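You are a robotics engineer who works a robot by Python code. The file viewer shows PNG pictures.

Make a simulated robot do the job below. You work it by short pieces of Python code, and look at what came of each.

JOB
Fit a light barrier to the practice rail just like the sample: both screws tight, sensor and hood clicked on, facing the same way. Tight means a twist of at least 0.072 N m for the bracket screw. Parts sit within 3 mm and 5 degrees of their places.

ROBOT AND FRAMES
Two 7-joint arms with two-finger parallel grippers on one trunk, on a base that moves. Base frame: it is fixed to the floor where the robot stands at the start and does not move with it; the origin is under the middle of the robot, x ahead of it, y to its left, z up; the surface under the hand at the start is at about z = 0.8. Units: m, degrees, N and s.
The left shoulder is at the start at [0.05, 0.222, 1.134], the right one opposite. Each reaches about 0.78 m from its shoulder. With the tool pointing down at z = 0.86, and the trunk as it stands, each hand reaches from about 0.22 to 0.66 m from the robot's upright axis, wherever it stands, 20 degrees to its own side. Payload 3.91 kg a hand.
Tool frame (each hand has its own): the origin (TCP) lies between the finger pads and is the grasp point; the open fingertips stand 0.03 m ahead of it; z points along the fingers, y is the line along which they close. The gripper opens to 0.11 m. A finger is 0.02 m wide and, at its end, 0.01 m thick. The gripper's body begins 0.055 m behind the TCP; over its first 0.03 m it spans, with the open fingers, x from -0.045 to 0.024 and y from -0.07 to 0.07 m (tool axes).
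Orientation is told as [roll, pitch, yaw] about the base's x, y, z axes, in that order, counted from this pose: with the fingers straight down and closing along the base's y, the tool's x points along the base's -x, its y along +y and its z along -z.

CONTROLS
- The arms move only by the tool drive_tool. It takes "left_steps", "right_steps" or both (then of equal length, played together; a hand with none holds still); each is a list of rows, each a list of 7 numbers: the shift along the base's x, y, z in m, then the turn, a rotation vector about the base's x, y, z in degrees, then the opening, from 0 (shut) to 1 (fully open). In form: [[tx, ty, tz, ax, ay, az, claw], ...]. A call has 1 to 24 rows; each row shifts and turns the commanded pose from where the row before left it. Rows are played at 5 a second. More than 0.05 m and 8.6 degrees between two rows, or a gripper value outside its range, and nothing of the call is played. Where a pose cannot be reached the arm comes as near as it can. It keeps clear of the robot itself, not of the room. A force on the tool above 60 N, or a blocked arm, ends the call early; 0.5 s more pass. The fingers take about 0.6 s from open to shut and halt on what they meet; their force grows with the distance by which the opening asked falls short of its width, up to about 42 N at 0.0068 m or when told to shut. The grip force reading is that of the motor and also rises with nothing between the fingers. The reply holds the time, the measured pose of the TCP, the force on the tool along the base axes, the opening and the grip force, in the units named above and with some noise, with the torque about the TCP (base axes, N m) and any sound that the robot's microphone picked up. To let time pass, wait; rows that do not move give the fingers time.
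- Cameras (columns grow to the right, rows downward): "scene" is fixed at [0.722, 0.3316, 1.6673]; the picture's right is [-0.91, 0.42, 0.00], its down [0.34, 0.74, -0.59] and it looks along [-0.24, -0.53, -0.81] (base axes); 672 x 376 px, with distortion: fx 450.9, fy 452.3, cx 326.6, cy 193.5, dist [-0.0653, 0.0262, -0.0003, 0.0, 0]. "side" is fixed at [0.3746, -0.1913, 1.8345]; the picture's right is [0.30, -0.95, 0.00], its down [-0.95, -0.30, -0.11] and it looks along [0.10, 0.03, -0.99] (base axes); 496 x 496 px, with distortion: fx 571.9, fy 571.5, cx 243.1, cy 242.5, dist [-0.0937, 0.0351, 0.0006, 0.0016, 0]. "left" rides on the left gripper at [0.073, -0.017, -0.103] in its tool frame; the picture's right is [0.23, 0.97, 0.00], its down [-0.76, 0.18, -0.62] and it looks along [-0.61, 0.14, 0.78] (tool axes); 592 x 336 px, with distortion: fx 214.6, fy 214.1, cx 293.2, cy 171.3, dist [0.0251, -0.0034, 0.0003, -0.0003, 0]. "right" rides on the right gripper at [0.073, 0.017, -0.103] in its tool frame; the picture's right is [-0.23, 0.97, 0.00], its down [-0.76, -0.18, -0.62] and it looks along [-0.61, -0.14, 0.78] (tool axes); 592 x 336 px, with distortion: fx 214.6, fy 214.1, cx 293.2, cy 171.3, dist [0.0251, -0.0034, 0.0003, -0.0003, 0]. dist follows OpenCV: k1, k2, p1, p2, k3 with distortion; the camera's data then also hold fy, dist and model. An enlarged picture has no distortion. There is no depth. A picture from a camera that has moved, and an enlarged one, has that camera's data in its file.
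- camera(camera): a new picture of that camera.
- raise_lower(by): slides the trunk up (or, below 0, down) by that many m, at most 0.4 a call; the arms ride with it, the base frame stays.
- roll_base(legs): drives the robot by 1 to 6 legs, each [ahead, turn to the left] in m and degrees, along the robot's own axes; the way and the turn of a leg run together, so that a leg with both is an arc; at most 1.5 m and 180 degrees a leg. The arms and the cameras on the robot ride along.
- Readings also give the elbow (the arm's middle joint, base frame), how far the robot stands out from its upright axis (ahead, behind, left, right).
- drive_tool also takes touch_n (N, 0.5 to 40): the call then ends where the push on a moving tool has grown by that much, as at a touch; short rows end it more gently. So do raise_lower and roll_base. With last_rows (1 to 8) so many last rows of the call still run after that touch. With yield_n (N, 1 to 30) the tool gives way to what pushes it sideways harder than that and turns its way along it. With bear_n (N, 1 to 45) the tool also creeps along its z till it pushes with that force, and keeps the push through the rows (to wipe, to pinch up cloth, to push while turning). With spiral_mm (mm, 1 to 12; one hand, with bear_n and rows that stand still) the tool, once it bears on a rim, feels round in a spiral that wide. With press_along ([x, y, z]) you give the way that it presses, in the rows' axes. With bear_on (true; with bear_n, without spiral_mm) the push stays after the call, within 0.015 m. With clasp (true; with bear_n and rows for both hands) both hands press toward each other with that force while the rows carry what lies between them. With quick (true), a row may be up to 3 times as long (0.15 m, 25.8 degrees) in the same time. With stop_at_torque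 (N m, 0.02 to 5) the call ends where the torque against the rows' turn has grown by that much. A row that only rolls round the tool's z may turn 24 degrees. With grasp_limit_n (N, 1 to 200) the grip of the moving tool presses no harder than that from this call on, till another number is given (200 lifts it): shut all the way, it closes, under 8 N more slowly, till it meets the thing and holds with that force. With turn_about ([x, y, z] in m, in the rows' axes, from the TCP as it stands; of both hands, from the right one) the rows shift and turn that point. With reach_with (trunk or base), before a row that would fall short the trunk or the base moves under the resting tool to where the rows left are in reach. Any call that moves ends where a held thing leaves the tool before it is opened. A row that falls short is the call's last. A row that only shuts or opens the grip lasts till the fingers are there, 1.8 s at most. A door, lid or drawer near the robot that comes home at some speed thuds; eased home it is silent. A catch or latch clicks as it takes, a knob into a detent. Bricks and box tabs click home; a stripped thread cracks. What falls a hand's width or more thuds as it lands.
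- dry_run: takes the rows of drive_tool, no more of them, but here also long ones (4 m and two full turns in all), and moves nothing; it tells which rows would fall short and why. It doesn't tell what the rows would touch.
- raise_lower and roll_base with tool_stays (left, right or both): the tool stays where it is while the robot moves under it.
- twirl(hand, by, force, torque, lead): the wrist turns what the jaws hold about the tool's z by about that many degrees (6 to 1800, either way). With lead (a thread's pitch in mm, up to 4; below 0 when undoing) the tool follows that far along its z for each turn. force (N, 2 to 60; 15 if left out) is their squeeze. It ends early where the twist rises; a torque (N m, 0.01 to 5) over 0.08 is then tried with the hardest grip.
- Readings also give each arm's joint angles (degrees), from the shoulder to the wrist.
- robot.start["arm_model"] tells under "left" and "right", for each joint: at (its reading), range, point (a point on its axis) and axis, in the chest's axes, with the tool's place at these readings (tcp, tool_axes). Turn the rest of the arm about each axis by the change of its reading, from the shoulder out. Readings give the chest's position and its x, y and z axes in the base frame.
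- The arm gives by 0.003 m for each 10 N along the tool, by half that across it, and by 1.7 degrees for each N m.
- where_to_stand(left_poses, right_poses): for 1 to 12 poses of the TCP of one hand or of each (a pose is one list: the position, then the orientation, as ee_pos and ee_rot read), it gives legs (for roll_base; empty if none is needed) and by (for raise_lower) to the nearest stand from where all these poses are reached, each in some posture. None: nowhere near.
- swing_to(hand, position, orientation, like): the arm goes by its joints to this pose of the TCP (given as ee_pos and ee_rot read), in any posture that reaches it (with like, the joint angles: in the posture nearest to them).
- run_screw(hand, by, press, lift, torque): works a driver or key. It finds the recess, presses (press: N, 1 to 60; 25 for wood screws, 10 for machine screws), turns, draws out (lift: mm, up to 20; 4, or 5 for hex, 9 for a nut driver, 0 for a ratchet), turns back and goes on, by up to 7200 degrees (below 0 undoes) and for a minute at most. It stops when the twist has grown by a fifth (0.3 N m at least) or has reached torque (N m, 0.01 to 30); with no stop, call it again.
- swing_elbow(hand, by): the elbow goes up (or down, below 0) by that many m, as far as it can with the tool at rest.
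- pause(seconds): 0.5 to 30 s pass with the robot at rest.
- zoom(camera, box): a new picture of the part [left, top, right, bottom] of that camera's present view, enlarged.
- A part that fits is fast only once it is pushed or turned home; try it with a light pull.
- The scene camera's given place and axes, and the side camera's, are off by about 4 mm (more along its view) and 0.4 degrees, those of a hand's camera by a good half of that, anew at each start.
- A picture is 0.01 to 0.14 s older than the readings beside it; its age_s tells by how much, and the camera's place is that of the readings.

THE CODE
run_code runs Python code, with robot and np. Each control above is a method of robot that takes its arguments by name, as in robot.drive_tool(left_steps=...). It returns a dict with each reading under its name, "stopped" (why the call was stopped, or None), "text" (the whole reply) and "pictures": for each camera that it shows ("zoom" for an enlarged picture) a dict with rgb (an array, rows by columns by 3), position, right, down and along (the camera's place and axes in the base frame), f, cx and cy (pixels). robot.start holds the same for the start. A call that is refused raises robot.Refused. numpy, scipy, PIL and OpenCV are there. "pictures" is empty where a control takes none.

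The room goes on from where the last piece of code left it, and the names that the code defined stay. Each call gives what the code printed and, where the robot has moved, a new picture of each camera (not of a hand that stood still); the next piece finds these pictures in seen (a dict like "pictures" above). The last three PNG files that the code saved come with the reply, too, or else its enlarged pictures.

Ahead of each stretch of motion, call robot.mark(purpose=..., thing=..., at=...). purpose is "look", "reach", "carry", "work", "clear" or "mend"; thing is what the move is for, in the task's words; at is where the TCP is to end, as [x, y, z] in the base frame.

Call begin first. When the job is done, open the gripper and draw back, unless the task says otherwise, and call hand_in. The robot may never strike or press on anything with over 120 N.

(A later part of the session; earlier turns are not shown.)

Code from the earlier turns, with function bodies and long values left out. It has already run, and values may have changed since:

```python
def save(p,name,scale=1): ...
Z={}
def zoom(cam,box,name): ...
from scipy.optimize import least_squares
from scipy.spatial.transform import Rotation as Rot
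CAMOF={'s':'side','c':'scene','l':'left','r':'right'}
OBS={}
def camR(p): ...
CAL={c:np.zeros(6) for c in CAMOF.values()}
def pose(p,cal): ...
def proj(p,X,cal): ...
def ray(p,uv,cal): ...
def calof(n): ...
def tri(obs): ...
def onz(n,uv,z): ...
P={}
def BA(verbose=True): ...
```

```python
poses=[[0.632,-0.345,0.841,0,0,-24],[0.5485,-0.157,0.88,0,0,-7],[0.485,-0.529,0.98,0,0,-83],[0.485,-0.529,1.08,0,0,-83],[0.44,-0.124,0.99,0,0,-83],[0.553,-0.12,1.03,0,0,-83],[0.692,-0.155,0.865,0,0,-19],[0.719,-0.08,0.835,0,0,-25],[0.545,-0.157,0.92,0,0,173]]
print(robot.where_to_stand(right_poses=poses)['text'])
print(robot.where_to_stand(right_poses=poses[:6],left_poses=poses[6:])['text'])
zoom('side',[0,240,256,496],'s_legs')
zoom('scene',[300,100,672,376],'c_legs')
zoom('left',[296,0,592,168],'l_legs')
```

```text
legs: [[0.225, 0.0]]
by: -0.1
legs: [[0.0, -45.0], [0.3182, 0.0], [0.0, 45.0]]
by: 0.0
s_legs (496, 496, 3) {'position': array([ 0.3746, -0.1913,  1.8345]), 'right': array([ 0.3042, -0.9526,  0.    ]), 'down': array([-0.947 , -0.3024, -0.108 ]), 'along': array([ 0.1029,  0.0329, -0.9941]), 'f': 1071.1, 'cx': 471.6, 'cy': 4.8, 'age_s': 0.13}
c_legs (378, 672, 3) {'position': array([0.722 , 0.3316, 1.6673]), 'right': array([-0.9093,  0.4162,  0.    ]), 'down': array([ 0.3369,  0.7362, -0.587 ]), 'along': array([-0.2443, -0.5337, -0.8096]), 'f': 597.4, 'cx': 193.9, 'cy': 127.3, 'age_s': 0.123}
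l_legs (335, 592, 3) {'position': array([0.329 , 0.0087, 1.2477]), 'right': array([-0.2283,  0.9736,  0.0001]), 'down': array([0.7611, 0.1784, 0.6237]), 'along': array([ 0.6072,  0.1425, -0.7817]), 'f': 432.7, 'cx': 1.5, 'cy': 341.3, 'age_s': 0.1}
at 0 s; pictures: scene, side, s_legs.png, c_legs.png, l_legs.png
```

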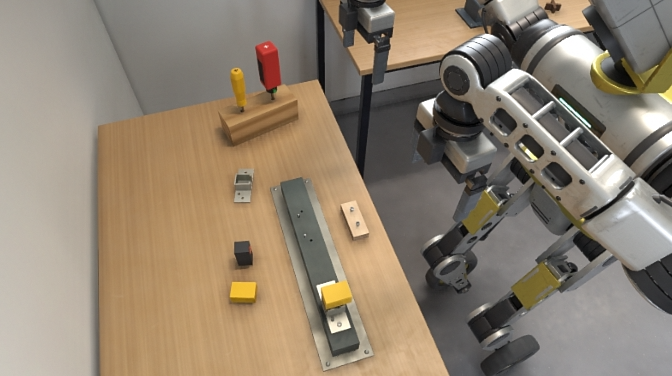

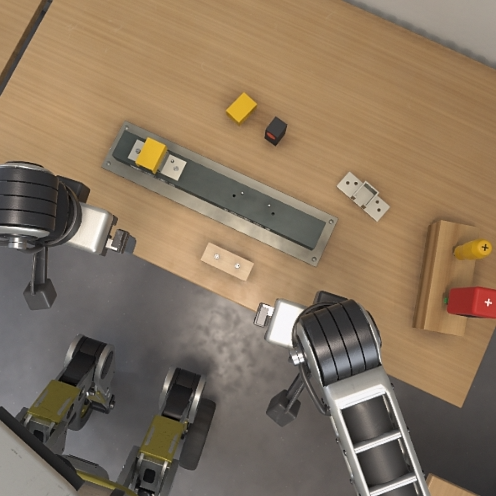

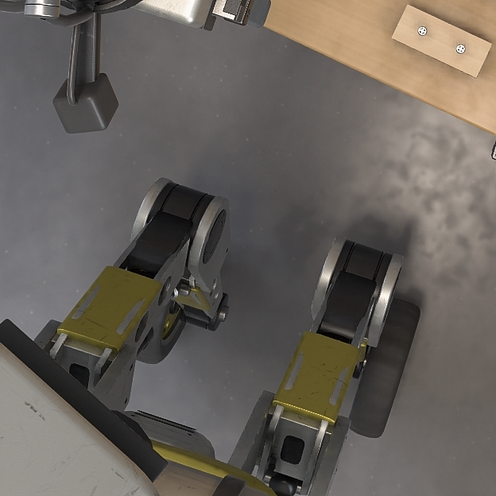

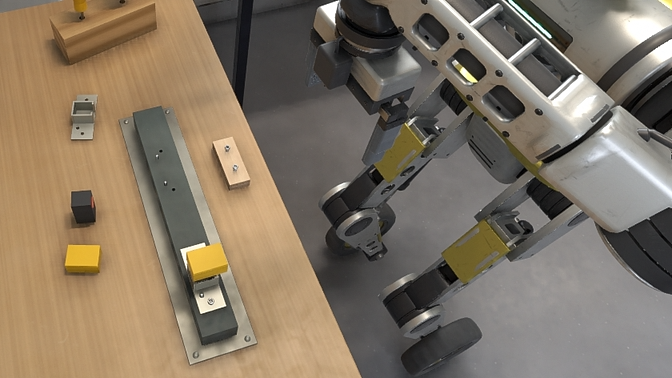

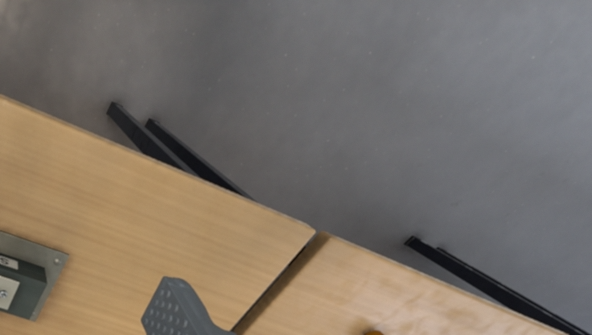

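```python
print('L knee',tri([('s_legs',(185,200)),('c_legs',(397,305))]))
print('L thigh plate',tri([('s_legs',(108,308)),('c_legs',(476,252))]))
print('R knee',tri([('s_legs',(363,258)),('c_legs',(336,212))]))
print('table leg',onz('l_legs',(112,108),0),onz('l_legs',(150,124),0))
print('table edge',onz('s_legs',(270,30),.8),onz('s_legs',(490,132),.8),onz('l_legs',(316,231),.8))
print('chest',onz('s_legs',(165,470),1.15),onz('s_legs',(8,320),1.15))
AM=robot.start['arm_model']
R0=np.array([[-1,0,0],[0,1,0],[0,0,-1.]])
def Rtool(rpy): return Rot.from_euler('xyz',rpy,degrees=True).as_matrix()@R0
def fk(h,q):
    m=AM[h]; T=np.eye(4); pts=[]
    for i in range(7):
        a=np.array(m['axis'][i]);a=a/np.linalg.norm(a);p=np.array(m['point'][i])
        pts.append(T[:3,:3]@p+T[:3,3])
        R=Rot.from_rotvec(a*np.radians(q[i]-m['at'][i])).as_matrix()
        Ti=np.eye(4);Ti[:3,:3]=R;Ti[:3,3]=p-R@p;T=T@Ti
    return T[:3,:3]@np.array(m['tcp'])+T[:3,3],T[:3,:3]@np.array(m['tool_axes']).T,pts
def ik(h,pos,rpy,chest,q0):
    m=AM[h];lo,hi=np.array(m['range']).T
    def r(q):
        p,R,_=fk(h,q)
        return np.concatenate([(p+chest-pos)*1000,np.degrees(Rot.from_matrix(R@Rtool(rpy).T).as_rotvec())*3,(q-q0)*.01])
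    s=least_squares(r,np.clip(q0,lo+1,hi-1),bounds=(lo,hi))
    return s.x,np.linalg.norm(s.fun[:6])
for chest in ([0.15,0,1.134],[0.18,0,1.134],[0.18,0,1.08],[0.22,0,1.134]):
    q=np.array(AM['right']['at']);print(chest)
    for p in poses:
        q,e=ik('right',np.array(p[:3]),p[3:],np.array(chest),q); print(p,np.round(q),round(e,1),np.round(fk('right',q)[2][3]+chest,2))
```

```text
L knee [0.1737 0.1155 0.4766]
L thigh plate [0.0605 0.1214 0.6398]
R knee [ 0.1714 -0.1177  0.4702]
table leg [0.483  0.3387 0.    ] [0.4957 0.4507 0.    ]
table edge [0.399  0.0197 0.8   ] [ 0.3706 -0.2142  0.8   ] [0.4478 0.393  0.8   ]
chest [ 0.1128 -0.0782  1.15  ] [0.1679 0.0457 1.15  ]
[0.15, 0, 1.134]
[0.632, -0.345, 0.841, 0, 0, -24] [ -66.  139.   28.   84.  -61.   49. -134.] 0.0 [ 0.42 -0.41  1.21]
[0.5485, -0.157, 0.88, 0, 0, -7] [ -65.  147.   46.  112.  -80.   56. -105.] 0.0 [ 0.44 -0.37  1.23]
[0.485, -0.529, 0.98, 0, 0, -83] [  -6.  127.  -25.   96.  -51.   60. -108.] 0.0 [ 0.24 -0.47  1.3 ]
[0.485, -0.529, 1.08, 0, 0, -83] [   1.  133.  -22.   91.  -45.   75. -112.] 0.0 [ 0.22 -0.44  1.33]
[0.44, -0.124, 0.99, 0, 0, -83] [-42. 147.  52. 135. -64.  60. -16.] 0.0 [ 0.38 -0.37  1.32]
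[0.553, -0.12, 1.03, 0, 0, -83] [-55. 147.  64. 108. -64.  77. -32.] 0.0 [ 0.42 -0.37  1.27]
[0.692, -0.155, 0.865, 0, 0, -19] [ -66.  147.   43.   93.  -70.   44. -115.] 63.3 [ 0.44 -0.37  1.23]
[0.719, -0.08, 0.835, 0, 0, -25] [ -66.  147.   43.   98.  -74.   34. -102.] 125.7 [ 0.44 -0.37  1.23]
[0.545, -0.157, 0.92, 0, 0, 173] [-58. 147.  45. 114. -73.  57.  72.] 0.0 [ 0.42 -0.37  1.26]
[0.18, 0, 1.134]
[0.632, -0.345, 0.841, 0, 0, -24] [ -63.  133.   27.   93.  -68.   49. -128.] 0.0 [ 0.43 -0.43  1.21]
[0.5485, -0.157, 0.88, 0, 0, -7] [ -62.  147.   43.  119.  -82.   53. -100.] 0.0 [ 0.46 -0.37  1.24]
[0.485, -0.529, 0.98, 0, 0, -83] [  -1.  131.  -34.  102.  -48.   56. -111.] 0.0 [ 0.25 -0.45  1.32]
[0.485, -0.529, 1.08, 0, 0, -83] [   6.  138.  -30.   96.  -42.   71. -115.] 0.0 [ 0.23 -0.43  1.35]
[0.44, -0.124, 0.99, 0, 0, -83] [-40. 147.  53. 140. -64.  58. -11.] 0.0 [ 0.4  -0.37  1.33]
[0.553, -0.12, 1.03, 0, 0, -83] [-49. 147.  59. 115. -60.  72. -29.] 0.0 [ 0.43 -0.37  1.3 ]
[0.692, -0.155, 0.865, 0, 0, -19] [ -66.  147.   43.   96.  -71.   46. -111.] 48.7 [ 0.47 -0.37  1.23]
[0.719, -0.08, 0.835, 0, 0, -25] [-66. 147.  43. 101. -76.  35. -99.] 111.6 [ 0.47 -0.37  1.23]
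[0.545, -0.157, 0.92, 0, 0, 173] [-54. 147.  42. 121. -74.  54.  77.] 0.0 [ 0.45 -0.37  1.27]
[0.18, 0, 1.08]
[0.632, -0.345, 0.841, 0, 0, -24] [ -54.  131.   28.   96.  -66.   56. -129.] 0.0 [ 0.41 -0.44  1.18]
[0.5485, -0.157, 0.88, 0, 0, -7] [ -52.  147.   42.  121.  -71.   55. -105.] 0.0 [ 0.44 -0.37  1.23]
[0.485, -0.529, 0.98, 0, 0, -83] [   4.  134.  -32.  100.  -46.   65. -113.] 0.0 [ 0.23 -0.44  1.28]
[0.485, -0.529, 1.08, 0, 0, -83] [   7.  140.  -26.   90.  -40.   80. -117.] 0.0 [ 0.22 -0.42  1.3 ]
[0.44, -0.124, 0.99, 0, 0, -83] [-27. 147.  52. 137. -48.  62. -22.] 0.0 [ 0.36 -0.37  1.3 ]
[0.553, -0.12, 1.03, 0, 0, -83] [-43. 147.  62. 111. -54.  79. -33.] 0.0 [ 0.41 -0.37  1.26]
[0.692, -0.155, 0.865, 0, 0, -19] [ -66.  147.   52.   93.  -70.   59. -112.] 30.1 [ 0.47 -0.37  1.17]
[0.719, -0.08, 0.835, 0, 0, -25] [ -66.  147.   50.   98.  -74.   44. -100.] 89.7 [ 0.47 -0.37  1.17]
[0.545, -0.157, 0.92, 0, 0, 173] [-44. 147.  42. 121. -63.  58.  71.] 0.0 [ 0.42 -0.37  1.25]
[0.22, 0, 1.134]
[0.632, -0.345, 0.841, 0, 0, -24] [ -58.  128.   25.  103.  -76.   49. -122.] 0.0 [ 0.44 -0.45  1.22]
[0.5485, -0.157, 0.88, 0, 0, -7] [-59. 147.  40. 128. -86.  50. -91.] 0.0 [ 0.5  -0.37  1.25]
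[0.485, -0.529, 0.98, 0, 0, -83] [   6.  135.  -44.  108.  -47.   53. -115.] 0.0 [ 0.26 -0.44  1.33]
[0.485, -0.529, 1.08, 0, 0, -83] [  13.  142.  -38.  102.  -40.   69. -119.] 0.0 [ 0.24 -0.41  1.36]
[0.44, -0.124, 0.99, 0, 0, -83] [-43. 147.  60. 144. -62.  61.  -5.] 11.9 [ 0.45 -0.37  1.32]
[0.553, -0.12, 1.03, 0, 0, -83] [-45. 145.  59. 123. -60.  71. -24.] 0.0 [ 0.46 -0.38  1.31]
[0.692, -0.155, 0.865, 0, 0, -19] [ -66.  147.   44.  101.  -74.   49. -106.] 31.1 [ 0.51 -0.37  1.23]
[0.719, -0.08, 0.835, 0, 0, -25] [-66. 147.  43. 105. -78.  37. -94.] 94.6 [ 0.51 -0.37  1.23]
[0.545, -0.157, 0.92, 0, 0, 173] [-50. 147.  39. 130. -77.  51.  84.] 0.0 [ 0.48 -0.37  1.29]
at 0 s; pictures: none, as the robot has not moved
```

```python
LP=[[0.632,-0.345,0.841,0,0,-24],[0.5485,-0.157,0.88,0,0,-7],[0.692,-0.155,0.865,0,0,-19],[0.719,-0.08,0.835,0,0,-25],[0.545,-0.157,0.95,0,0,80],[0.545,-0.157,0.92,0,0,173]]
RP=[[0.485,-0.529,0.98,0,0,-83],[0.485,-0.529,1.07,0,0,-83],[0.437,-0.163,0.99,0,0,-60],[0.44,-0.124,0.99,0,0,-60],[0.553,-0.12,1.03,0,0,-60],[0.553,-0.12,0.98,0,0,-60],[0.567,-0.515,0.96,0,0,-83]]
def rel(p,b):
    R=Rot.from_euler('z',-b[2],degrees=True).as_matrix()
    return R@(np.array(p[:3])-[b[0],b[1],0]),[p[3],p[4],p[5]-b[2]]
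for s,th in ((0.19,-20),(0.19,-25),(0.21,-25),(0.19,-30),(0.21,-30)):
    t=np.radians(th); b=(s/t*np.sin(t),s/t*(1-np.cos(t)),th); print('stand',s,np.round(b,3))
    for h,PP in (('left',LP),('right',RP)):
        q=np.array(AM[h]['at'])
        for p in PP:
            pos,rpy=rel(p,b); q,e=ik(h,pos,rpy,np.array([0,0,1.134]),q); print(' ',h[0],p,np.round(q),round(e,1))
```

```text
stand 0.19 [  0.186  -0.033 -20.   ]
  l [0.632, -0.345, 0.841, 0, 0, -24] [  77.  -23.  -90.   27. -100.   77. -133.] 19.6
  l [0.5485, -0.157, 0.88, 0, 0, -7] [  80.   17.  -91.  102. -100.   88.  -83.] 0.0
  l [0.692, -0.155, 0.865, 0, 0, -19] [  80.   16.  -90.   70.  -98.   85. -124.] 0.0
  l [0.719, -0.08, 0.835, 0, 0, -25] [  77.   27.  -91.   76.  -99.   81. -136.] 0.0
  l [0.545, -0.157, 0.95, 0, 0, 80] [ 87.  17. -86. 103. -92.  94.   6.] 0.0
  l [0.545, -0.157, 0.92, 0, 0, 173] [ 81.  17. -84. 103. -98.  95.  98.] 0.0
  r [0.485, -0.529, 0.98, 0, 0, -83] [-39. 132.  22.  95. -58.  65. -97.] 0.0
  r [0.485, -0.529, 1.07, 0, 0, -83] [ -31.  134.   25.   90.  -53.   78. -100.] 0.0
  r [0.437, -0.163, 0.99, 0, 0, -60] [-66. 147.  78. 132. -74.  70. -44.] 32.5
  r [0.44, -0.124, 0.99, 0, 0, -60] [-66. 147.  79. 134. -75.  64. -43.] 58.5
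  r [0.553, -0.12, 1.03, 0, 0, -60] [-66. 147.  80. 118. -72.  63. -58.] 90.2
  r [0.553, -0.12, 0.98, 0, 0, -60] [-66. 147.  72. 120. -76.  55. -57.] 95.6
  r [0.567, -0.515, 0.96, 0, 0, -83] [-66. 135.  53.  77. -69.  76. -93.] 0.0
stand 0.19 [  0.184  -0.041 -25.   ]
  l [0.632, -0.345, 0.841, 0, 0, -24] [  81.  -22. -103.   20.  -84.   79. -136.] 0.0
  l [0.5485, -0.157, 0.88, 0, 0, -7] [  91.   24. -104.  108.  -93.   77.  -78.] 0.0
  l [0.692, -0.155, 0.865, 0, 0, -19] [  88.   24. -102.   79.  -89.   77. -120.] 0.0
  l [0.719, -0.08, 0.835, 0, 0, -25] [  86.   36. -105.   83.  -91.   73. -132.] 0.0
  l [0.545, -0.157, 0.95, 0, 0, 80] [ 104.   24. -104.  110.  -80.   78.    8.] 0.0
  l [0.545, -0.157, 0.92, 0, 0, 173] [ 105.   22. -111.  109.  -82.   71.  101.] 0.0
  r [0.485, -0.529, 0.98, 0, 0, -83] [-45. 141.  27.  91. -53.  64. -99.] 0.0
  r [0.485, -0.529, 1.07, 0, 0, -83] [ -37.  142.   29.   86.  -48.   76. -102.] 0.0
  r [0.437, -0.163, 0.99, 0, 0, -60] [-66. 147.  78. 132. -75.  65. -49.] 54.8
  r [0.44, -0.124, 0.99, 0, 0, -60] [-66. 147.  79. 134. -75.  59. -47.] 80.8
  r [0.553, -0.12, 1.03, 0, 0, -60] [-66. 147.  80. 120. -73.  56. -60.] 117.9
  r [0.553, -0.12, 0.98, 0, 0, -60] [-66. 147.  72. 122. -77.  49. -60.] 123.9
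  r [0.567, -0.515, 0.96, 0, 0, -83] [-66. 147.  49.  71. -61.  73. -96.] 0.0
stand 0.21 [  0.203  -0.045 -25.   ]
  l [0.632, -0.345, 0.841, 0, 0, -24] [  82.  -16. -103.   35.  -85.   77. -127.] 0.0
  l [0.5485, -0.157, 0.88, 0, 0, -7] [  92.   24. -104.  111.  -94.   77.  -74.] 0.0
  l [0.692, -0.155, 0.865, 0, 0, -19] [  89.   26. -103.   84.  -90.   76. -116.] 0.0
  l [0.719, -0.08, 0.835, 0, 0, -25] [  87.   38. -106.   89.  -92.   72. -128.] 0.0
  l [0.545, -0.157, 0.95, 0, 0, 80] [ 105.   23. -105.  113.  -80.   77.   12.] 0.0
  l [0.545, -0.157, 0.92, 0, 0, 173] [ 106.   21. -112.  113.  -82.   70.  105.] 0.0
  r [0.485, -0.529, 0.98, 0, 0, -83] [-42. 138.  25.  96. -55.  63. -97.] 0.0
  r [0.485, -0.529, 1.07, 0, 0, -83] [ -33.  139.   28.   91.  -50.   76. -100.] 0.0
  r [0.437, -0.163, 0.99, 0, 0, -60] [-66. 147.  79. 135. -75.  66. -46.] 52.5
  r [0.44, -0.124, 0.99, 0, 0, -60] [-66. 147.  80. 136. -75.  60. -45.] 78.8
  r [0.553, -0.12, 1.03, 0, 0, -60] [-66. 147.  81. 122. -73.  57. -58.] 112.7
  r [0.553, -0.12, 0.98, 0, 0, -60] [-66. 147.  73. 124. -77.  50. -57.] 118.6
  r [0.567, -0.515, 0.96, 0, 0, -83] [-66. 142.  53.  78. -66.  74. -92.] 0.0
stand 0.19 [  0.181  -0.049 -30.   ]
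  l [0.632, -0.345, 0.841, 0, 0, -24] [  83.   -6. -103.   43.  -86.   77. -124.] 0.0
  l [0.5485, -0.157, 0.88, 0, 0, -7] [  91.   32. -104.  114.  -94.   77.  -75.] 0.0
  l [0.692, -0.155, 0.865, 0, 0, -19] [  89.   34. -103.   86.  -90.   76. -117.] 0.0
  l [0.719, -0.08, 0.835, 0, 0, -25] [  86.   45. -106.   89.  -92.   72. -130.] 0.0
  l [0.545, -0.157, 0.95, 0, 0, 80] [ 104.   32. -104.  116.  -82.   79.   11.] 0.0
  l [0.545, -0.157, 0.92, 0, 0, 173] [ 103.   31. -109.  115.  -85.   74.  105.] 0.0
  r [0.485, -0.529, 0.98, 0, 0, -83] [-51. 147.  34.  86. -52.  65. -99.] 0.0
  r [0.485, -0.529, 1.07, 0, 0, -83] [ -44.  147.   38.   81.  -49.   78. -101.] 0.0
  r [0.437, -0.163, 0.99, 0, 0, -60] [-66. 147.  78. 132. -75.  60. -54.] 77.6
  r [0.44, -0.124, 0.99, 0, 0, -60] [-66. 147.  78. 134. -76.  54. -52.] 103.3
  r [0.553, -0.12, 1.03, 0, 0, -60] [-66. 147.  80. 122. -74.  50. -63.] 145.8
  r [0.553, -0.12, 0.98, 0, 0, -60] [-66. 147.  73. 124. -78.  45. -62.] 152.4
  r [0.567, -0.515, 0.96, 0, 0, -83] [-66. 147.  53.  77. -65.  67. -93.] 27.4
stand 0.21 [  0.201  -0.054 -30.   ]
  l [0.632, -0.345, 0.841, 0, 0, -24] [  84.   -4. -103.   51.  -87.   76. -119.] 0.0
  l [0.5485, -0.157, 0.88, 0, 0, -7] [  91.   32. -105.  117.  -95.   77.  -71.] 0.0
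  l [0.692, -0.155, 0.865, 0, 0, -19] [  89.   35. -104.   91.  -91.   76. -113.] 0.0
  l [0.719, -0.08, 0.835, 0, 0, -25] [  87.   47. -106.   95.  -94.   72. -127.] 0.0
  l [0.545, -0.157, 0.95, 0, 0, 80] [ 104.   32. -104.  119.  -82.   79.   15.] 0.0
  l [0.545, -0.157, 0.92, 0, 0, 173] [ 103.   31. -109.  119.  -86.   74.  109.] 0.0
  r [0.485, -0.529, 0.98, 0, 0, -83] [-47. 146.  29.  91. -51.  62. -99.] 0.0
  r [0.485, -0.529, 1.07, 0, 0, -83] [ -39.  147.   33.   86.  -46.   75. -102.] 0.0
  r [0.437, -0.163, 0.99, 0, 0, -60] [-66. 147.  79. 135. -75.  61. -51.] 74.7
  r [0.44, -0.124, 0.99, 0, 0, -60] [-66. 147.  79. 137. -76.  55. -49.] 100.8
  r [0.553, -0.12, 1.03, 0, 0, -60] [-66. 147.  81. 124. -74.  52. -61.] 140.3
  r [0.553, -0.12, 0.98, 0, 0, -60] [-66. 147.  73. 126. -78.  45. -60.] 146.8
  r [0.567, -0.515, 0.96, 0, 0, -83] [-66. 147.  53.  78. -65.  70. -92.] 14.7
at 0 s; pictures: none, as the robot has not moved
```

```python
def ikm(h,pos,rpy,chest,q0):
    m=AM[h];lo,hi=np.array(m['range']).T
    def r(q):
        p,R,_=fk(h,q)
        return np.concatenate([(p+chest-pos)*1000,np.degrees(Rot.from_matrix(R@Rtool(rpy).T).as_rotvec())*3,.03*np.maximum(0,30-np.minimum(q-lo,hi-q)),(q-q0)*.001])
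    s=least_squares(r,np.clip(q0,lo+1,hi-1),bounds=(lo,hi),max_nfev=60)
    return s.x,np.linalg.norm(s.fun[:6]),np.minimum(s.x-lo,hi-s.x).min()
LP=[[0.692,-0.155,0.865,0,0,-19],[0.719,-0.08,0.835,0,0,-25]]
RP=[[0.632,-0.345,0.841,0,0,-24],[0.5485,-0.157,0.88,0,0,-7],[0.485,-0.529,1.07,0,0,-83],[0.44,-0.124,0.99,0,0,-83],[0.553,-0.12,0.98,0,0,-83]]
for s,th,dz in ((0.16,0,-.05),(0.18,-8,-.05),(0.18,-8,-.1),(0.17,-10,-.1),(0.17,-10,-.14)):
    t=np.radians(th)-1e-9; b=(s/t*np.sin(t),s/t*(1-np.cos(t)),th); print('stand',s,np.round(b,3),dz)
    for h,PP in (('left',LP),('right',RP)):
        q=np.array(AM[h]['at'])
        for p in PP:
            pos,rpy=rel(p,b); q,e,mg=ikm(h,pos,rpy,np.array([0,0,1.134+dz]),q); print(' ',h[0],p,np.round(q),round(e,1),round(mg))
```

```text
stand 0.16 [ 0.16 -0.    0.  ] -0.05
  l [0.692, -0.155, 0.865, 0, 0, -19] [  86.  -23.  -90.   29.  -93.   82. -147.] 24.6 0
  l [0.719, -0.08, 0.835, 0, 0, -25] [  83.  -23.  -90.   15.  -94.   83. -167.] 6.2 0
  r [0.632, -0.345, 0.841, 0, 0, -24] [ -58.  134.   29.   90.  -63.   56. -132.] 0.0 8
  r [0.5485, -0.157, 0.88, 0, 0, -7] [ -57.  145.   47.  116.  -73.   60. -107.] 0.0 2
  r [0.485, -0.529, 1.07, 0, 0, -83] [  10.  123.  -11.   88.  -58.   91. -104.] 0.0 24
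  r [0.44, -0.124, 0.99, 0, 0, -83] [-44. 140.  66. 134. -59.  73. -15.] 0.0 7
  r [0.553, -0.12, 0.98, 0, 0, -83] [-53. 147.  62. 110. -62.  76. -31.] 0.0 0
stand 0.18 [ 0.179 -0.013 -8.   ] -0.05
  l [0.692, -0.155, 0.865, 0, 0, -19] [  88.  -11.  -94.   42.  -88.   86. -138.] 0.0 12
  l [0.719, -0.08, 0.835, 0, 0, -25] [  85.    3.  -93.   53.  -92.   84. -146.] 0.0 26
  r [0.632, -0.345, 0.841, 0, 0, -24] [ -64.  144.   38.   88.  -64.   57. -130.] 0.0 2
  r [0.5485, -0.157, 0.88, 0, 0, -7] [ -66.  147.   60.  116.  -78.   63. -106.] 17.6 0
  r [0.485, -0.529, 1.07, 0, 0, -83] [  -6.  122.    8.   90.  -58.   91. -101.] 0.0 24
  r [0.44, -0.124, 0.99, 0, 0, -83] [-66. 147.  89. 130. -67.  86.  -9.] 3.6 0
  r [0.553, -0.12, 0.98, 0, 0, -83] [-66. 147.  80. 112. -71.  79. -28.] 26.6 0
stand 0.18 [ 0.179 -0.013 -8.   ] -0.1
  l [0.692, -0.155, 0.865, 0, 0, -19] [  96.  -11.  -99.   43.  -78.   88. -138.] 0.0 12
  l [0.719, -0.08, 0.835, 0, 0, -25] [  92.    3.  -97.   55.  -84.   86. -146.] 0.0 26
  r [0.632, -0.345, 0.841, 0, 0, -24] [ -59.  142.   41.   89.  -62.   64. -131.] 0.0 5
  r [0.5485, -0.157, 0.88, 0, 0, -7] [ -66.  147.   70.  113.  -74.   75. -106.] 7.5 0
  r [0.485, -0.529, 1.07, 0, 0, -83] [  -6.  127.   11.   83.  -54.   97. -104.] 0.0 18
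  r [0.44, -0.124, 0.99, 0, 0, -83] [-57. 147.  90. 126. -57.  88. -13.] 3.3 0
  r [0.553, -0.12, 0.98, 0, 0, -83] [-66. 147.  88. 109. -68.  87. -28.] 27.2 0
stand 0.17 [  0.169  -0.015 -10.   ] -0.1
  l [0.692, -0.155, 0.865, 0, 0, -19] [  96.   -8. -100.   43.  -78.   87. -139.] 0.0 15
  l [0.719, -0.08, 0.835, 0, 0, -25] [  93.    6.  -97.   55.  -84.   86. -146.] 0.0 26
  r [0.632, -0.345, 0.841, 0, 0, -24] [ -62.  146.   43.   83.  -61.   65. -133.] 0.0 1
  r [0.5485, -0.157, 0.88, 0, 0, -7] [ -66.  147.   70.  112.  -74.   72. -109.] 21.4 0
  r [0.485, -0.529, 1.07, 0, 0, -83] [ -15.  128.   20.   80.  -54.   97. -103.] 0.0 18
  r [0.44, -0.124, 0.99, 0, 0, -83] [-58. 147.  90. 124. -58.  86. -16.] 12.7 0
  r [0.553, -0.12, 0.98, 0, 0, -83] [-66. 147.  87. 108. -68.  84. -31.] 40.6 0
stand 0.17 [  0.169  -0.015 -10.   ] -0.14
  l [0.692, -0.155, 0.865, 0, 0, -19] [ 103.   -9. -104.   41.  -70.   89. -140.] 0.0 14
  l [0.719, -0.08, 0.835, 0, 0, -25] [  99.    5. -102.   55.  -76.   87. -147.] 0.0 25
  r [0.632, -0.345, 0.841, 0, 0, -24] [ -58.  145.   46.   83.  -60.   71. -133.] 0.0 2
  r [0.5485, -0.157, 0.88, 0, 0, -7] [ -66.  147.   77.  110.  -71.   79. -109.] 17.3 0
  r [0.485, -0.529, 1.07, 0, 0, -83] [ -15.  132.   22.   72.  -51.  102. -106.] 0.0 13
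  r [0.44, -0.124, 0.99, 0, 0, -83] [-52. 147.  90. 120. -52.  89. -20.] 14.1 0
  r [0.553, -0.12, 0.98, 0, 0, -83] [-63. 147.  90. 106. -64.  87. -33.] 44.3 0
at 0 s; pictures: none, as the robot has not moved
```

```python
RP=[[0.632,-0.345,0.841,0,0,-24],[0.5485,-0.157,0.88,0,0,-7],[0.485,-0.529,1.07,0,0,-83],[0.485,-0.529,0.98,0,0,-83],[0.44,-0.124,0.99,0,0,-83],[0.553,-0.12,0.98,0,0,-83],[0.692,-0.155,0.865,0,0,-19],[0.719,-0.08,0.835,0,0,-25],[0.6,-0.14,0.95,0,0,-100],[0.545,-0.157,0.92,0,0,-187]]
for s,th,dz in ((0.12,25,0),(0.14,25,0),(0.12,30,0),(0.14,30,0),(0.14,30,-.06)):
    t=np.radians(th)-1e-9; b=(s/t*np.sin(t),s/t*(1-np.cos(t)),th); print('stand',s,np.round(b,3),dz,'left hand',Rot.from_euler('z',th,degrees=True).apply([.403,.025,0])[:2]+b[:2])
    q=np.array(AM['right']['at'])
    for p in RP:
        pos,rpy=rel(p,b); q,e,mg=ikm('right',pos,rpy,np.array([0,0,1.134+dz]),q); print(' ',p,np.round(q),round(e,1),round(mg))
```

```text
stand 0.12 [ 0.116  0.026 25.   ] 0 left hand [0.4709 0.2187]
  [0.632, -0.345, 0.841, 0, 0, -24] [ -13.  107.  -26.   92.  -71.   52. -137.] 0.0 35
  [0.5485, -0.157, 0.88, 0, 0, -7] [ -28.  113.    3.  126.  -88.   57. -106.] 0.0 18
  [0.485, -0.529, 1.07, 0, 0, -83] [  57.  133.  -64.   86.  -69.   92. -114.] 0.0 14
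  [0.485, -0.529, 0.98, 0, 0, -83] [  75.  129.  -81.   91.  -80.   87. -110.] 0.0 18
  [0.44, -0.124, 0.99, 0, 0, -83] [ 46.  80. -30. 144. -76. 106.  -9.] 18.2 0
  [0.553, -0.12, 0.98, 0, 0, -83] [ 123.   78. -118.  126.  -82.   90.  -26.] 0.0 18
  [0.692, -0.155, 0.865, 0, 0, -19] [  99.   67. -117.   90.  -86.   71. -115.] 0.0 30
  [0.719, -0.08, 0.835, 0, 0, -25] [  92.   51. -115.   77.  -83.   68. -105.] 0.0 32
  [0.6, -0.14, 0.95, 0, 0, -100] [ 115.   78. -117.  116.  -86.   86.  -18.] 0.0 28
  [0.545, -0.157, 0.92, 0, 0, -187] [ 111.   88. -117.  128.  -93.   85.   73.] 0.0 16
stand 0.14 [ 0.136  0.03  25.   ] 0 left hand [0.4903 0.223 ]
  [0.632, -0.345, 0.841, 0, 0, -24] [ -15.  114.  -33.   97.  -63.   42. -141.] 0.0 31
  [0.5485, -0.157, 0.88, 0, 0, -7] [ -23.  117.   -5.  131.  -89.   51. -103.] 0.0 13
  [0.485, -0.529, 1.07, 0, 0, -83] [  60.  135.  -66.   87.  -69.   93. -115.] 0.0 12
  [0.485, -0.529, 0.98, 0, 0, -83] [  76.  132.  -82.   92.  -81.   87. -112.] 0.0 15
  [0.44, -0.124, 0.99, 0, 0, -83] [ 37.  77. -20. 144. -73. 110.  -8.] 31.5 0
  [0.553, -0.12, 0.98, 0, 0, -83] [ 123.   81. -116.  130.  -83.   91.  -24.] 0.0 14
  [0.692, -0.155, 0.865, 0, 0, -19] [ 100.   70. -117.   95.  -88.   72. -112.] 0.0 30
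  [0.719, -0.08, 0.835, 0, 0, -25] [  93.   54. -116.   84.  -86.   67. -102.] 0.0 31
  [0.6, -0.14, 0.95, 0, 0, -100] [ 116.   81. -117.  121.  -87.   87.  -17.] 0.0 23
  [0.545, -0.157, 0.92, 0, 0, -187] [ 106.   91. -112.  133.  -94.   86.   74.] 0.0 11
stand 0.12 [ 0.115  0.031 30.   ] 0 left hand [0.4511 0.2539]
  [0.632, -0.345, 0.841, 0, 0, -24] [   3.  110.  -48.   93.  -65.   46. -142.] 0.0 30
  [0.5485, -0.157, 0.88, 0, 0, -7] [  -2.  109.  -24.  129.  -91.   59. -107.] 0.0 15
  [0.485, -0.529, 1.07, 0, 0, -83] [  61.  138.  -70.   83.  -69.   92. -117.] 0.0 9
  [0.485, -0.529, 0.98, 0, 0, -83] [  76.  135.  -84.   88.  -80.   87. -114.] 0.0 12
  [0.44, -0.124, 0.99, 0, 0, -83] [ 13. 127. -15. 144. -59.  66. -31.] 28.7 0
  [0.553, -0.12, 0.98, 0, 0, -83] [ -0. 117.  -6. 129. -72.  69. -32.] 0.0 15
  [0.692, -0.155, 0.865, 0, 0, -19] [ -47.  121.   11.   93.  -66.   52. -120.] 0.0 19
  [0.719, -0.08, 0.835, 0, 0, -25] [ -64.  134.   22.   83.  -58.   48. -112.] 0.0 2
  [0.6, -0.14, 0.95, 0, 0, -100] [-10. 117.  -6. 119. -73.  64. -24.] 0.0 25
  [0.545, -0.157, 0.92, 0, 0, -187] [  3. 117. -24. 131. -81.  57.  69.] 0.0 13
stand 0.14 [ 0.134  0.036 30.   ] 0 left hand [0.4702 0.259 ]
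  [0.632, -0.345, 0.841, 0, 0, -24] [   8.  112.  -55.   97.  -65.   44. -142.] 0.0 30
  [0.5485, -0.157, 0.88, 0, 0, -7] [   5.  110.  -32.  133.  -93.   58. -106.] 0.0 11
  [0.485, -0.529, 1.07, 0, 0, -83] [  63.  140.  -71.   84.  -70.   93. -119.] 0.0 7
  [0.485, -0.529, 0.98, 0, 0, -83] [  77.  138.  -85.   89.  -80.   87. -116.] 0.0 9
  [0.44, -0.124, 0.99, 0, 0, -83] [ 14. 130. -17. 144. -55.  65. -36.] 41.8 0
  [0.553, -0.12, 0.98, 0, 0, -83] [  6. 117. -11. 134. -72.  69. -31.] 0.0 10
  [0.692, -0.155, 0.865, 0, 0, -19] [ -42.  118.    7.   99.  -70.   52. -117.] 0.0 24
  [0.719, -0.08, 0.835, 0, 0, -25] [ -61.  132.   21.   88.  -63.   47. -108.] 0.0 5
  [0.6, -0.14, 0.95, 0, 0, -100] [ -3. 117. -12. 124. -74.  63. -22.] 0.0 20
  [0.545, -0.157, 0.92, 0, 0, -187] [ 10. 117. -31. 135. -83.  58.  71.] 0.0 9
stand 0.14 [ 0.134  0.036 30.   ] -0.06 left hand [0.4702 0.259 ]
  [0.632, -0.345, 0.841, 0, 0, -24] [  22.  117.  -58.  100.  -66.   55. -142.] 0.0 30
  [0.5485, -0.157, 0.88, 0, 0, -7] [  18.  115.  -32.  135.  -81.   64. -111.] 0.0 9
  [0.485, -0.529, 1.07, 0, 0, -83] [  53.  142.  -64.   78.  -63.   97. -123.] 0.0 5
  [0.485, -0.529, 0.98, 0, 0, -83] [  68.  140.  -75.   87.  -73.   91. -118.] 0.0 7
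  [0.44, -0.124, 0.99, 0, 0, -83] [ 33. 121. -11. 144. -49.  85. -28.] 25.2 0
  [0.553, -0.12, 0.98, 0, 0, -83] [ 14. 117.  -5. 130. -64.  81. -33.] 0.0 14
  [0.692, -0.155, 0.865, 0, 0, -19] [ -33.  109.   16.  101.  -77.   70. -115.] 0.0 33
  [0.719, -0.08, 0.835, 0, 0, -25] [ -52.  128.   23.   92.  -64.   57. -107.] 0.0 14
  [0.6, -0.14, 0.95, 0, 0, -100] [  6. 117.  -9. 122. -67.  75. -25.] 0.0 22
  [0.545, -0.157, 0.92, 0, 0, -187] [ 25. 117. -30. 135. -74.  72.  67.] 0.0 9
at 0 s; pictures: none, as the robot has not moved
```

```python
s,th=0.08,16
t=np.radians(th); b=(s/t*np.sin(t),s/t*(1-np.cos(t)),th)
q=np.array([90,80,-100,85,-90,80,-130.])
for p in [[0.632,-0.345,0.93,0,0,-24]]+RP:
    pos,rpy=rel(p,b); q,e=ik('right',pos,rpy,np.array([0,0,1.134]),q); print(' ',p,np.round(q),round(e,1))
    if p[2]==0.93: q1=q.copy()
q0=np.array(AM['right']['at'])
for a in np.linspace(0,1,9):
    p,R,pts=fk('right',q0+(q1-q0)*a); Rb=Rot.from_euler('z',th,degrees=True)
    print(np.round(Rb.apply(p)+[b[0],b[1],1.134],3),np.round(R[:,2],2),np.round(Rb.apply(pts[3])+[b[0],b[1],1.134],3))
rows=[];cur=np.array(robot.start['right_ee_pos']);cy=0
for p in RP:
    pos,rpy=rel(p,b); rows.append(list(pos-cur)+[0,0,rpy[2]-cy,1]);cur=pos;cy=rpy[2]
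print(robot.dry_run(right_steps=[[float(x) for x in r] for r in rows])['text'])
```

```text
[0.632, -0.345, 0.93, 0, 0, -24] [  94.   75.  -98.   81.  -88.   86. -134.] 0.0
  [0.632, -0.345, 0.841, 0, 0, -24] [  84.   72. -102.   78.  -88.   72. -135.] 0.0
  [0.5485, -0.157, 0.88, 0, 0, -7] [  88.   64. -101.  110.  -95.   79. -111.] 0.0
  [0.485, -0.529, 1.07, 0, 0, -83] [  93.  102.  -67.   82.  -94.  115. -102.] 0.0
  [0.485, -0.529, 0.98, 0, 0, -83] [  90.  107.  -83.   87.  -90.   97. -101.] 0.0
  [0.44, -0.124, 0.99, 0, 0, -83] [ 94.  67. -84. 134. -82.  96. -13.] 0.0
  [0.553, -0.12, 0.98, 0, 0, -83] [ 93.  59. -86. 109. -87.  95. -30.] 0.0
  [0.692, -0.155, 0.865, 0, 0, -19] [  82.   45.  -92.   67.  -93.   81. -123.] 0.0
  [0.719, -0.08, 0.835, 0, 0, -25] [  79.   28.  -92.   47.  -93.   79. -119.] 0.0
  [0.6, -0.14, 0.95, 0, 0, -100] [ 89.  57. -88.  98. -90.  91. -23.] 0.0
  [0.545, -0.157, 0.92, 0, 0, -187] [ 85.  66. -89. 112. -93.  88.  70.] 0.0
[ 0.513 -0.157  1.145] [ 0. -0. -1.] [ 0.328 -0.377  1.318]
[ 0.536 -0.24   1.15 ] [ 0.09  0.02 -1.  ] [ 0.289 -0.415  1.301]
[ 0.544 -0.313  1.133] [ 0.14  0.06 -0.99] [ 0.261 -0.445  1.269]
[ 0.547 -0.365  1.095] [ 0.17  0.11 -0.98] [ 0.248 -0.465  1.229]
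[ 0.553 -0.389  1.046] [ 0.16  0.17 -0.97] [ 0.25  -0.475  1.189]
[ 0.565 -0.389  0.996] [ 0.13  0.2  -0.97] [ 0.267 -0.476  1.154]
[ 0.583 -0.374  0.957] [ 0.08  0.2  -0.98] [ 0.295 -0.467  1.132]
[ 0.606 -0.355  0.933] [ 0.03  0.13 -0.99] [ 0.327 -0.453  1.126]
[ 0.632 -0.345  0.93 ] [ 0. -0. -1.] [ 0.358 -0.434  1.138]
right hand would fall short: row 7, 8, 9 (row 7: joint 1, 2 at its end (1 is at the shoulder); short by 0.022 m and 8.0 degrees; another posture of the arm reaches the last pose; with reach_with the robot looks for a place from which the rows are in reach)
at 0 s; pictures: scene, side
```

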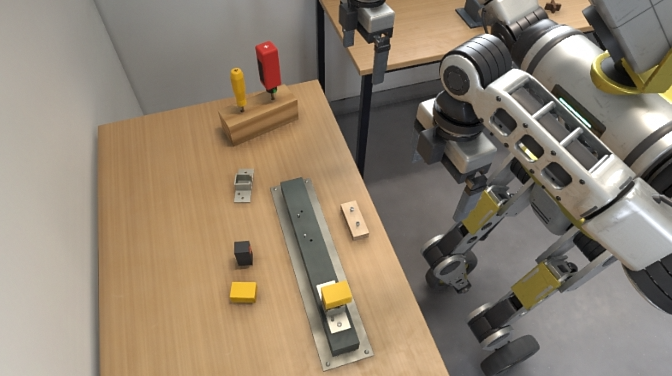

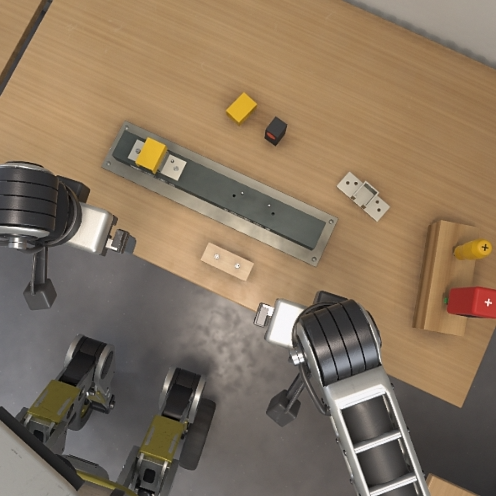

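```python
robot.mark(purpose='reach',thing='bracket',at=[0.632,-0.345,0.841])
r=robot.roll_base(legs=[[0.08,16]]); print(r['text'])
```

```text
time_s: 1.6
left_ee_pos: [0.4602, 0.1473, 1.1466]
left_ee_rot: [0.0, 0.0, 16.1]
left_contact_force: [-0.1, -0.9, -0.4]
left_wrist_torque: [0.0, 0.01, 0.0]
left_finger_gap: 0.1099
left_finger_force: 0.1
left_joint angles: [115.0, 16.8, -83.7, 87.3, -66.1, 103.9, -105.1]
left_elbow: [0.2981, 0.3752, 1.2612]
right_ee_pos: [0.5142, -0.1567, 1.1444]
right_ee_rot: [-0.1, 0.0, 15.9]
right_contact_force: [0.5, -0.2, -0.1]
right_wrist_torque: [0.0, -0.02, -0.02]
right_finger_gap: 0.1099
right_finger_force: 0.1
right_joint angles: [-19.5, 130.1, 38.8, 106.2, -50.5, 90.8, -143.0]
right_elbow: [0.3308, -0.3785, 1.3178]
trunk travel left (down, up): [-0.376, 0.106]
robot x, y, heading: [0.0812, 0.0133, 15.9]
stands out: [0.448, 0.293, 0.35, 0.516]
chest position: [0.0794, 0.0114, 1.1341]
chest axes: [[0.9613, 0.2757, -0.0004], [-0.2757, 0.9613, -0.0003], [0.0003, 0.0004, 1.0]]
at 2 s; pictures: scene, right, left, side
```

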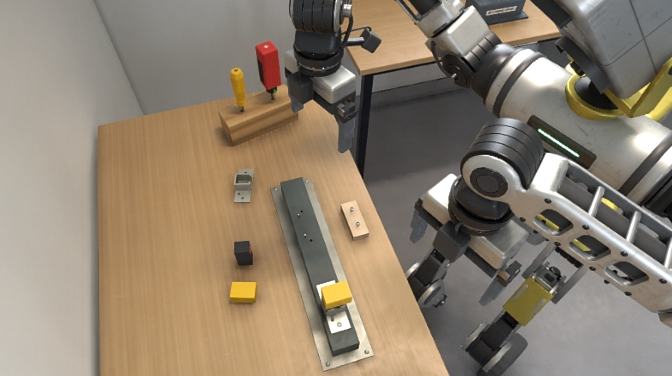

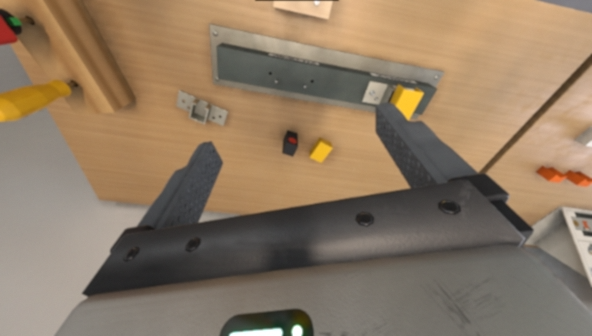

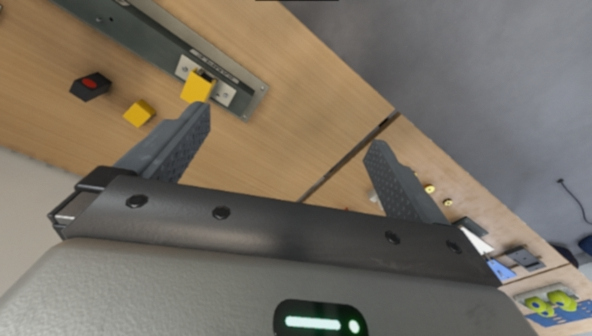

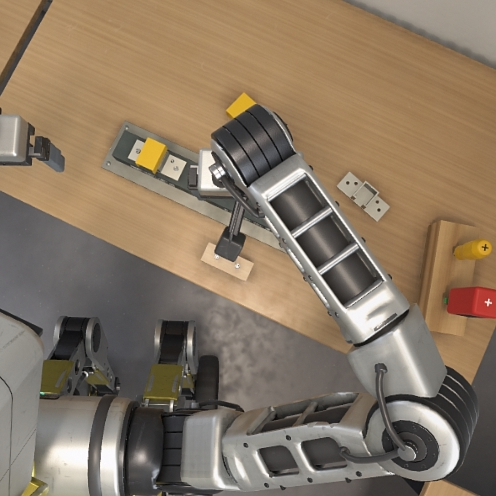

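```python
zoom('right',[255,58,325,98],'r2_holes')
zoom('right',[165,85,240,130],'r2_bracket')
zoom('right',[268,124,346,168],'r2_sens')
```

```text
r2_holes (335, 592, 3) {'position': array([ 0.439 , -0.1596,  1.248 ]), 'right': array([-0.0479,  0.9989,  0.0001]), 'down': array([0.7809, 0.0374, 0.6236]), 'along': array([ 0.6228,  0.03  , -0.7818]), 'f': 1811.6, 'cx': 322.7, 'cy': 952.9, 'age_s': 0.11}
r2_bracket (335, 592, 3) {'position': array([ 0.439 , -0.1596,  1.248 ]), 'right': array([-0.0479,  0.9989,  0.0001]), 'down': array([0.7809, 0.0374, 0.6236]), 'along': array([ 0.6228,  0.03  , -0.7818]), 'f': 1595.3, 'cx': 964.5, 'cy': 639.4, 'age_s': 0.11}
r2_sens (335, 592, 3) {'position': array([ 0.439 , -0.1596,  1.248 ]), 'right': array([-0.0479,  0.9989,  0.0001]), 'down': array([0.7809, 0.0374, 0.6236]), 'along': array([ 0.6228,  0.03  , -0.7818]), 'f': 1629.3, 'cx': 191.5, 'cy': 359.7, 'age_s': 0.11}
at 2 s; pictures: r2_holes.png, r2_bracket.png, r2_sens.png
```

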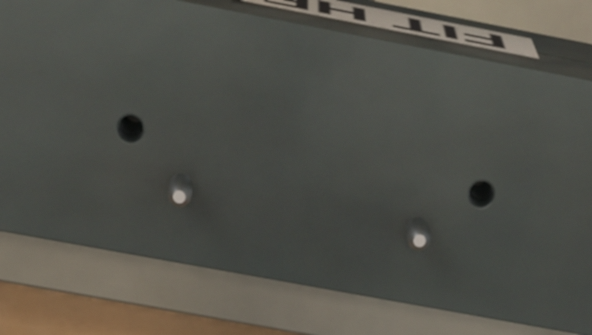

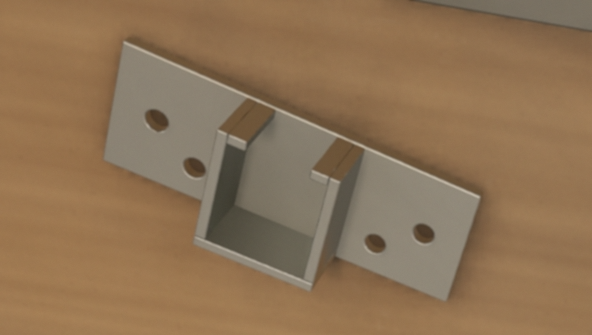

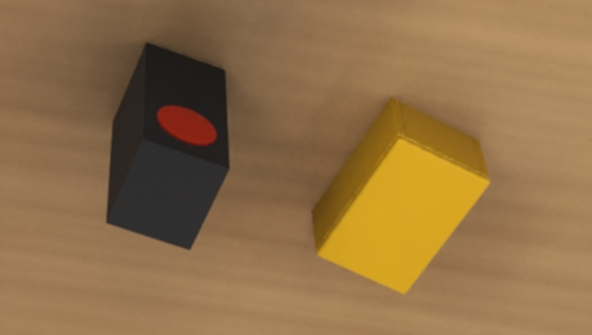

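```python
zoom('right',[0,0,150,130],'r2_drv')
zoom('left',[165,50,245,115],'l2_sample')
zoom('left',[62,66,162,132],'l2_sens')
```

```text
r2_drv (335, 592, 3) {'position': array([ 0.439 , -0.1596,  1.248 ]), 'right': array([-0.0479,  0.9989,  0.0001]), 'down': array([0.7809, 0.0374, 0.6236]), 'along': array([ 0.6228,  0.03  , -0.7818]), 'f': 561.2, 'cx': 783.2, 'cy': 439.5, 'age_s': 0.11}
l2_sample (335, 592, 3) {'position': array([0.394 , 0.1103, 1.2482]), 'right': array([-0.489 ,  0.8723, -0.0004]), 'down': array([0.6817, 0.3824, 0.6237]), 'along': array([ 0.5442,  0.3047, -0.7817]), 'f': 1109.7, 'cx': 747.5, 'cy': 623.7, 'age_s': 0.121}
l2_sens (335, 592, 3) {'position': array([0.394 , 0.1103, 1.2482]), 'right': array([-0.489 ,  0.8723, -0.0004]), 'down': array([0.6817, 0.3824, 0.6237]), 'along': array([ 0.5442,  0.3047, -0.7817]), 'f': 1093.2, 'cx': 1200.2, 'cy': 530.6, 'age_s': 0.121}
at 2 s; pictures: r2_drv.png, l2_sample.png, l2_sens.png
```

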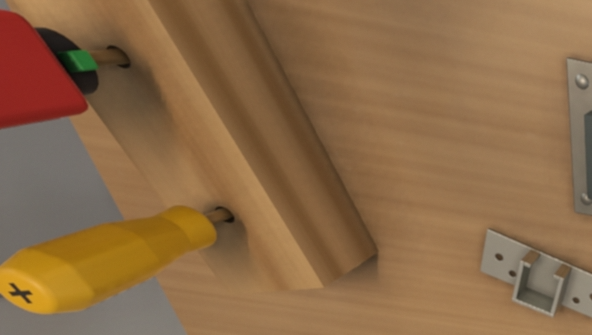

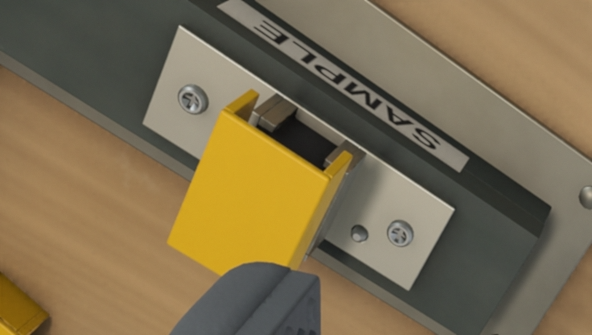

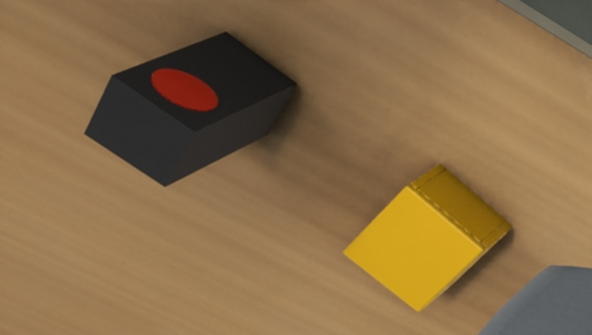

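```python
OBS['r2_holes']=dict(hR=(130.5,128),hL=(481.5,193.5),pR=(179,196.5),pL=(419,240.5))
OBS['r2_bracket']=dict(bsR=(156.5,120.5),bpR=(194.5,167.5),bpL=(375,243.5),bsL=(423.5,233.5),bFR=(125,41),bBR=(104,159),bFL=(480,197),bBL=(446,300),btBR=(193,243),btBL=(310,291))
OBS['r2_sens']=dict(nFR=(143,139),nFL=(229,167),nBL=(190,249),nBR=(106,222),nbFR=(147,43),nbFL=(225,70),oFR=(398,135),oFL=(490,181),oBL=(405,294),oBR=(317,254))
OBS['l2_sens']=dict(nFR=(112,76),nFL=(194,131),nBL=(165,186),nBR=(85,133),nbFR=(227,32),nbFL=(297,83),oFR=(409,186),oFL=(485,250),oBL=(418,311),oBR=(343,253))
OBS['l2_sample']=dict(SFR=(180,25),SBR=(142,123),SFL=(455,209),SBL=(409,290),SoBR=(166,242))
OBS['r2_drv']=dict(yTop=(19.5,294),eHole=(118,57),yHole=(223,214.5))
OBS['c_drivers'].update(eHole=(377,218),yHole=(283,255.5))
OBS['r_ed']=dict(eHole=(370,54))
def BA(show=None):
    pts={}
    for n,d in OBS.items():
        for k,uv in d.items(): pts.setdefault(k,[]).append((n,uv))
    pts={k:v for k,v in pts.items() if len({n.split('_')[0] for n,_ in v})>1}
    names=list(pts); cams=list(CAL); grp=sorted({n.split('_')[0] for n in OBS if n[0] in 'lr'})
    o=24+6*len(grp)
    x0=np.concatenate([CAL[c] for c in cams]+[np.zeros(6*len(grp))]+[tri(pts[k]) for k in names])
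    sig={'side':[.003,.003,.006]+[np.radians(.3)]*3,'scene':[.003,.003,.006]+[np.radians(.3)]*3,'left':[.0016,.0016,.003]+[np.radians(.18)]*3,'right':[.0016,.0016,.003]+[np.radians(.18)]*3}
    sg=np.array([.0004]*3+[np.radians(.04)]*3)
    idx={k:i for i,k in enumerate(names)}
    def res(x,det=False):
        cal={c:x[6*i:6*i+6] for i,c in enumerate(cams)}; G=dict(zip(grp,x[24:o].reshape(-1,6))); X=x[o:].reshape(-1,3); r=[];D={}
        for n,d in OBS.items():
            ks=[k for k in d if k in idx]
            if not ks: continue
            e=proj(Z[n],X[[idx[k] for k in ks]],cal[CAMOF[n[0]]]+G.get(n.split('_')[0],0))-np.array([d[k] for k in ks]); r.append(e.ravel()/.7); D[n]=dict(zip(ks,np.round(e,1).tolist()))
        for c in cams: r.append(cal[c]/np.array(sig[c]))
        for g in grp: r.append(G[g]/sg)
        return D if det else np.concatenate(r)
    s=least_squares(res,x0,x_scale=1e-3,loss='soft_l1',f_scale=2)
    for i,c in enumerate(cams): CAL[c]=s.x[6*i:6*i+6]
    GRP.update(zip(grp,s.x[24:o].reshape(-1,6)))
    sd=np.sqrt(np.diag(np.linalg.inv(s.jac.T@s.jac)))
    for k in names: P[k]=s.x[o+3*idx[k]:o+3+3*idx[k]]
    for i,c in enumerate(cams): print(c,np.round(CAL[c][:3]*1000,1),np.round(np.degrees(CAL[c][3:]),2),np.round(sd[6*i:6*i+3]*1000,1))
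    for g in grp: print(g,np.round(GRP[g][:3]*1000,1),np.round(np.degrees(GRP[g][3:]),2))
    for k in (show or names): print(k,np.round(P[k],4),np.round(sd[o+3*idx[k]:o+3+3*idx[k]]*1000,1))
    for n,d in res(s.x,True).items():
        bad={k:v for k,v in d.items() if max(map(abs,v))>1.8}
        if bad: print(n,bad)
GRP={}
def calof(n): return CAL[CAMOF[n[0]]]+GRP.get(n.split('_')[0],0)
BA(['bsL','bsR','hL','hR','pL','pR','eTop','eHole'])
robot.mark(purpose='reach',thing='bracket',at=[0.632,-0.345,0.841])
r=robot.swing_to(hand='right',position=[0.625,-0.342,0.97],orientation=[0,0,-24],like=[97,75,-98,82,-87,89,-133]); print(r['text'])
```

```text
side [-0.8 -1.1 -6.4] [-0.04  0.17 -0.13] [1.7 1.6 2.5]
scene [0.2 2.1 8.5] [ 0.14 -0.17 -0.2 ] [1.7 1.8 2.5]
left [ 1.   1.7 -0.3] [ 0.12 -0.05  0.14] [1.  1.2 1.7]
right [-1.3 -1.4 -0.3] [-0.2   0.22  0.14] [1.3 1.2 1.7]
l [-0.1  0.2 -0.1] [-0.01  0.01 -0.03]
l2 [ 0.2 -0.1  0.1] [ 0.02 -0.01  0.04]
r [ 0.1 -0.1  0.1] [0.02 0.01 0.01]
r2 [-0.2  0.  -0.1] [-0.03 -0.   -0.  ]
bsL [ 0.6482 -0.3098  0.8022] [2.2 1.9 2.5]
bsR [ 0.6172 -0.3796  0.8023] [2.2 2.1 2.5]
hL [ 0.5536 -0.1192  0.8388] [1.8 1.4 2.4]
hR [ 0.5439 -0.195   0.8384] [1.9 1.5 2.3]
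pL [ 0.5616 -0.1325  0.8467] [1.9 1.4 2.3]
pR [ 0.555  -0.1843  0.8463] [1.9 1.5 2.3]
eTop [ 0.485  -0.529   1.0253] [1.9 2.3 2.2]
eHole [ 0.4856 -0.5282  0.8683] [2.  2.5 2.5]
r2_sens {'oFR': [1.2, 2.2]}
time_s: 6.0
left_ee_pos: [0.4601, 0.1472, 1.1469]
left_ee_rot: [0.0, 0.0, 16.1]
left_contact_force: [1.0, -0.6, -0.4]
left_wrist_torque: [0.01, -0.01, 0.01]
left_finger_gap: 0.1099
left_finger_force: 0.1
left_joint angles: [115.2, 16.9, -83.9, 87.3, -65.9, 103.8, -105.2]
left_elbow: [0.3037, 0.3743, 1.2636]
right_ee_pos: [0.6265, -0.3419, 0.9706]
right_ee_rot: [0.3, 0.1, -24.1]
right_contact_force: [-0.9, -0.4, -0.1]
right_wrist_torque: [0.01, -0.03, -0.01]
right_finger_gap: 0.1099
right_finger_force: 0.1
right_joint angles: [99.7, 76.2, -97.1, 83.6, -87.8, 92.5, -132.6]
right_elbow: [0.3541, -0.4397, 1.1475]
trunk travel left (down, up): [-0.376, 0.106]
robot x, y, heading: [0.0816, 0.0134, 15.9]
stands out: [0.482, 0.293, 0.35, 0.56]
chest position: [0.0795, 0.0111, 1.1338]
chest axes: [[0.9611, 0.2761, 0.0], [-0.2761, 0.9611, 0.0], [0.0, -0.0001, 1.0]]
at 6 s; pictures: scene, right, side
```

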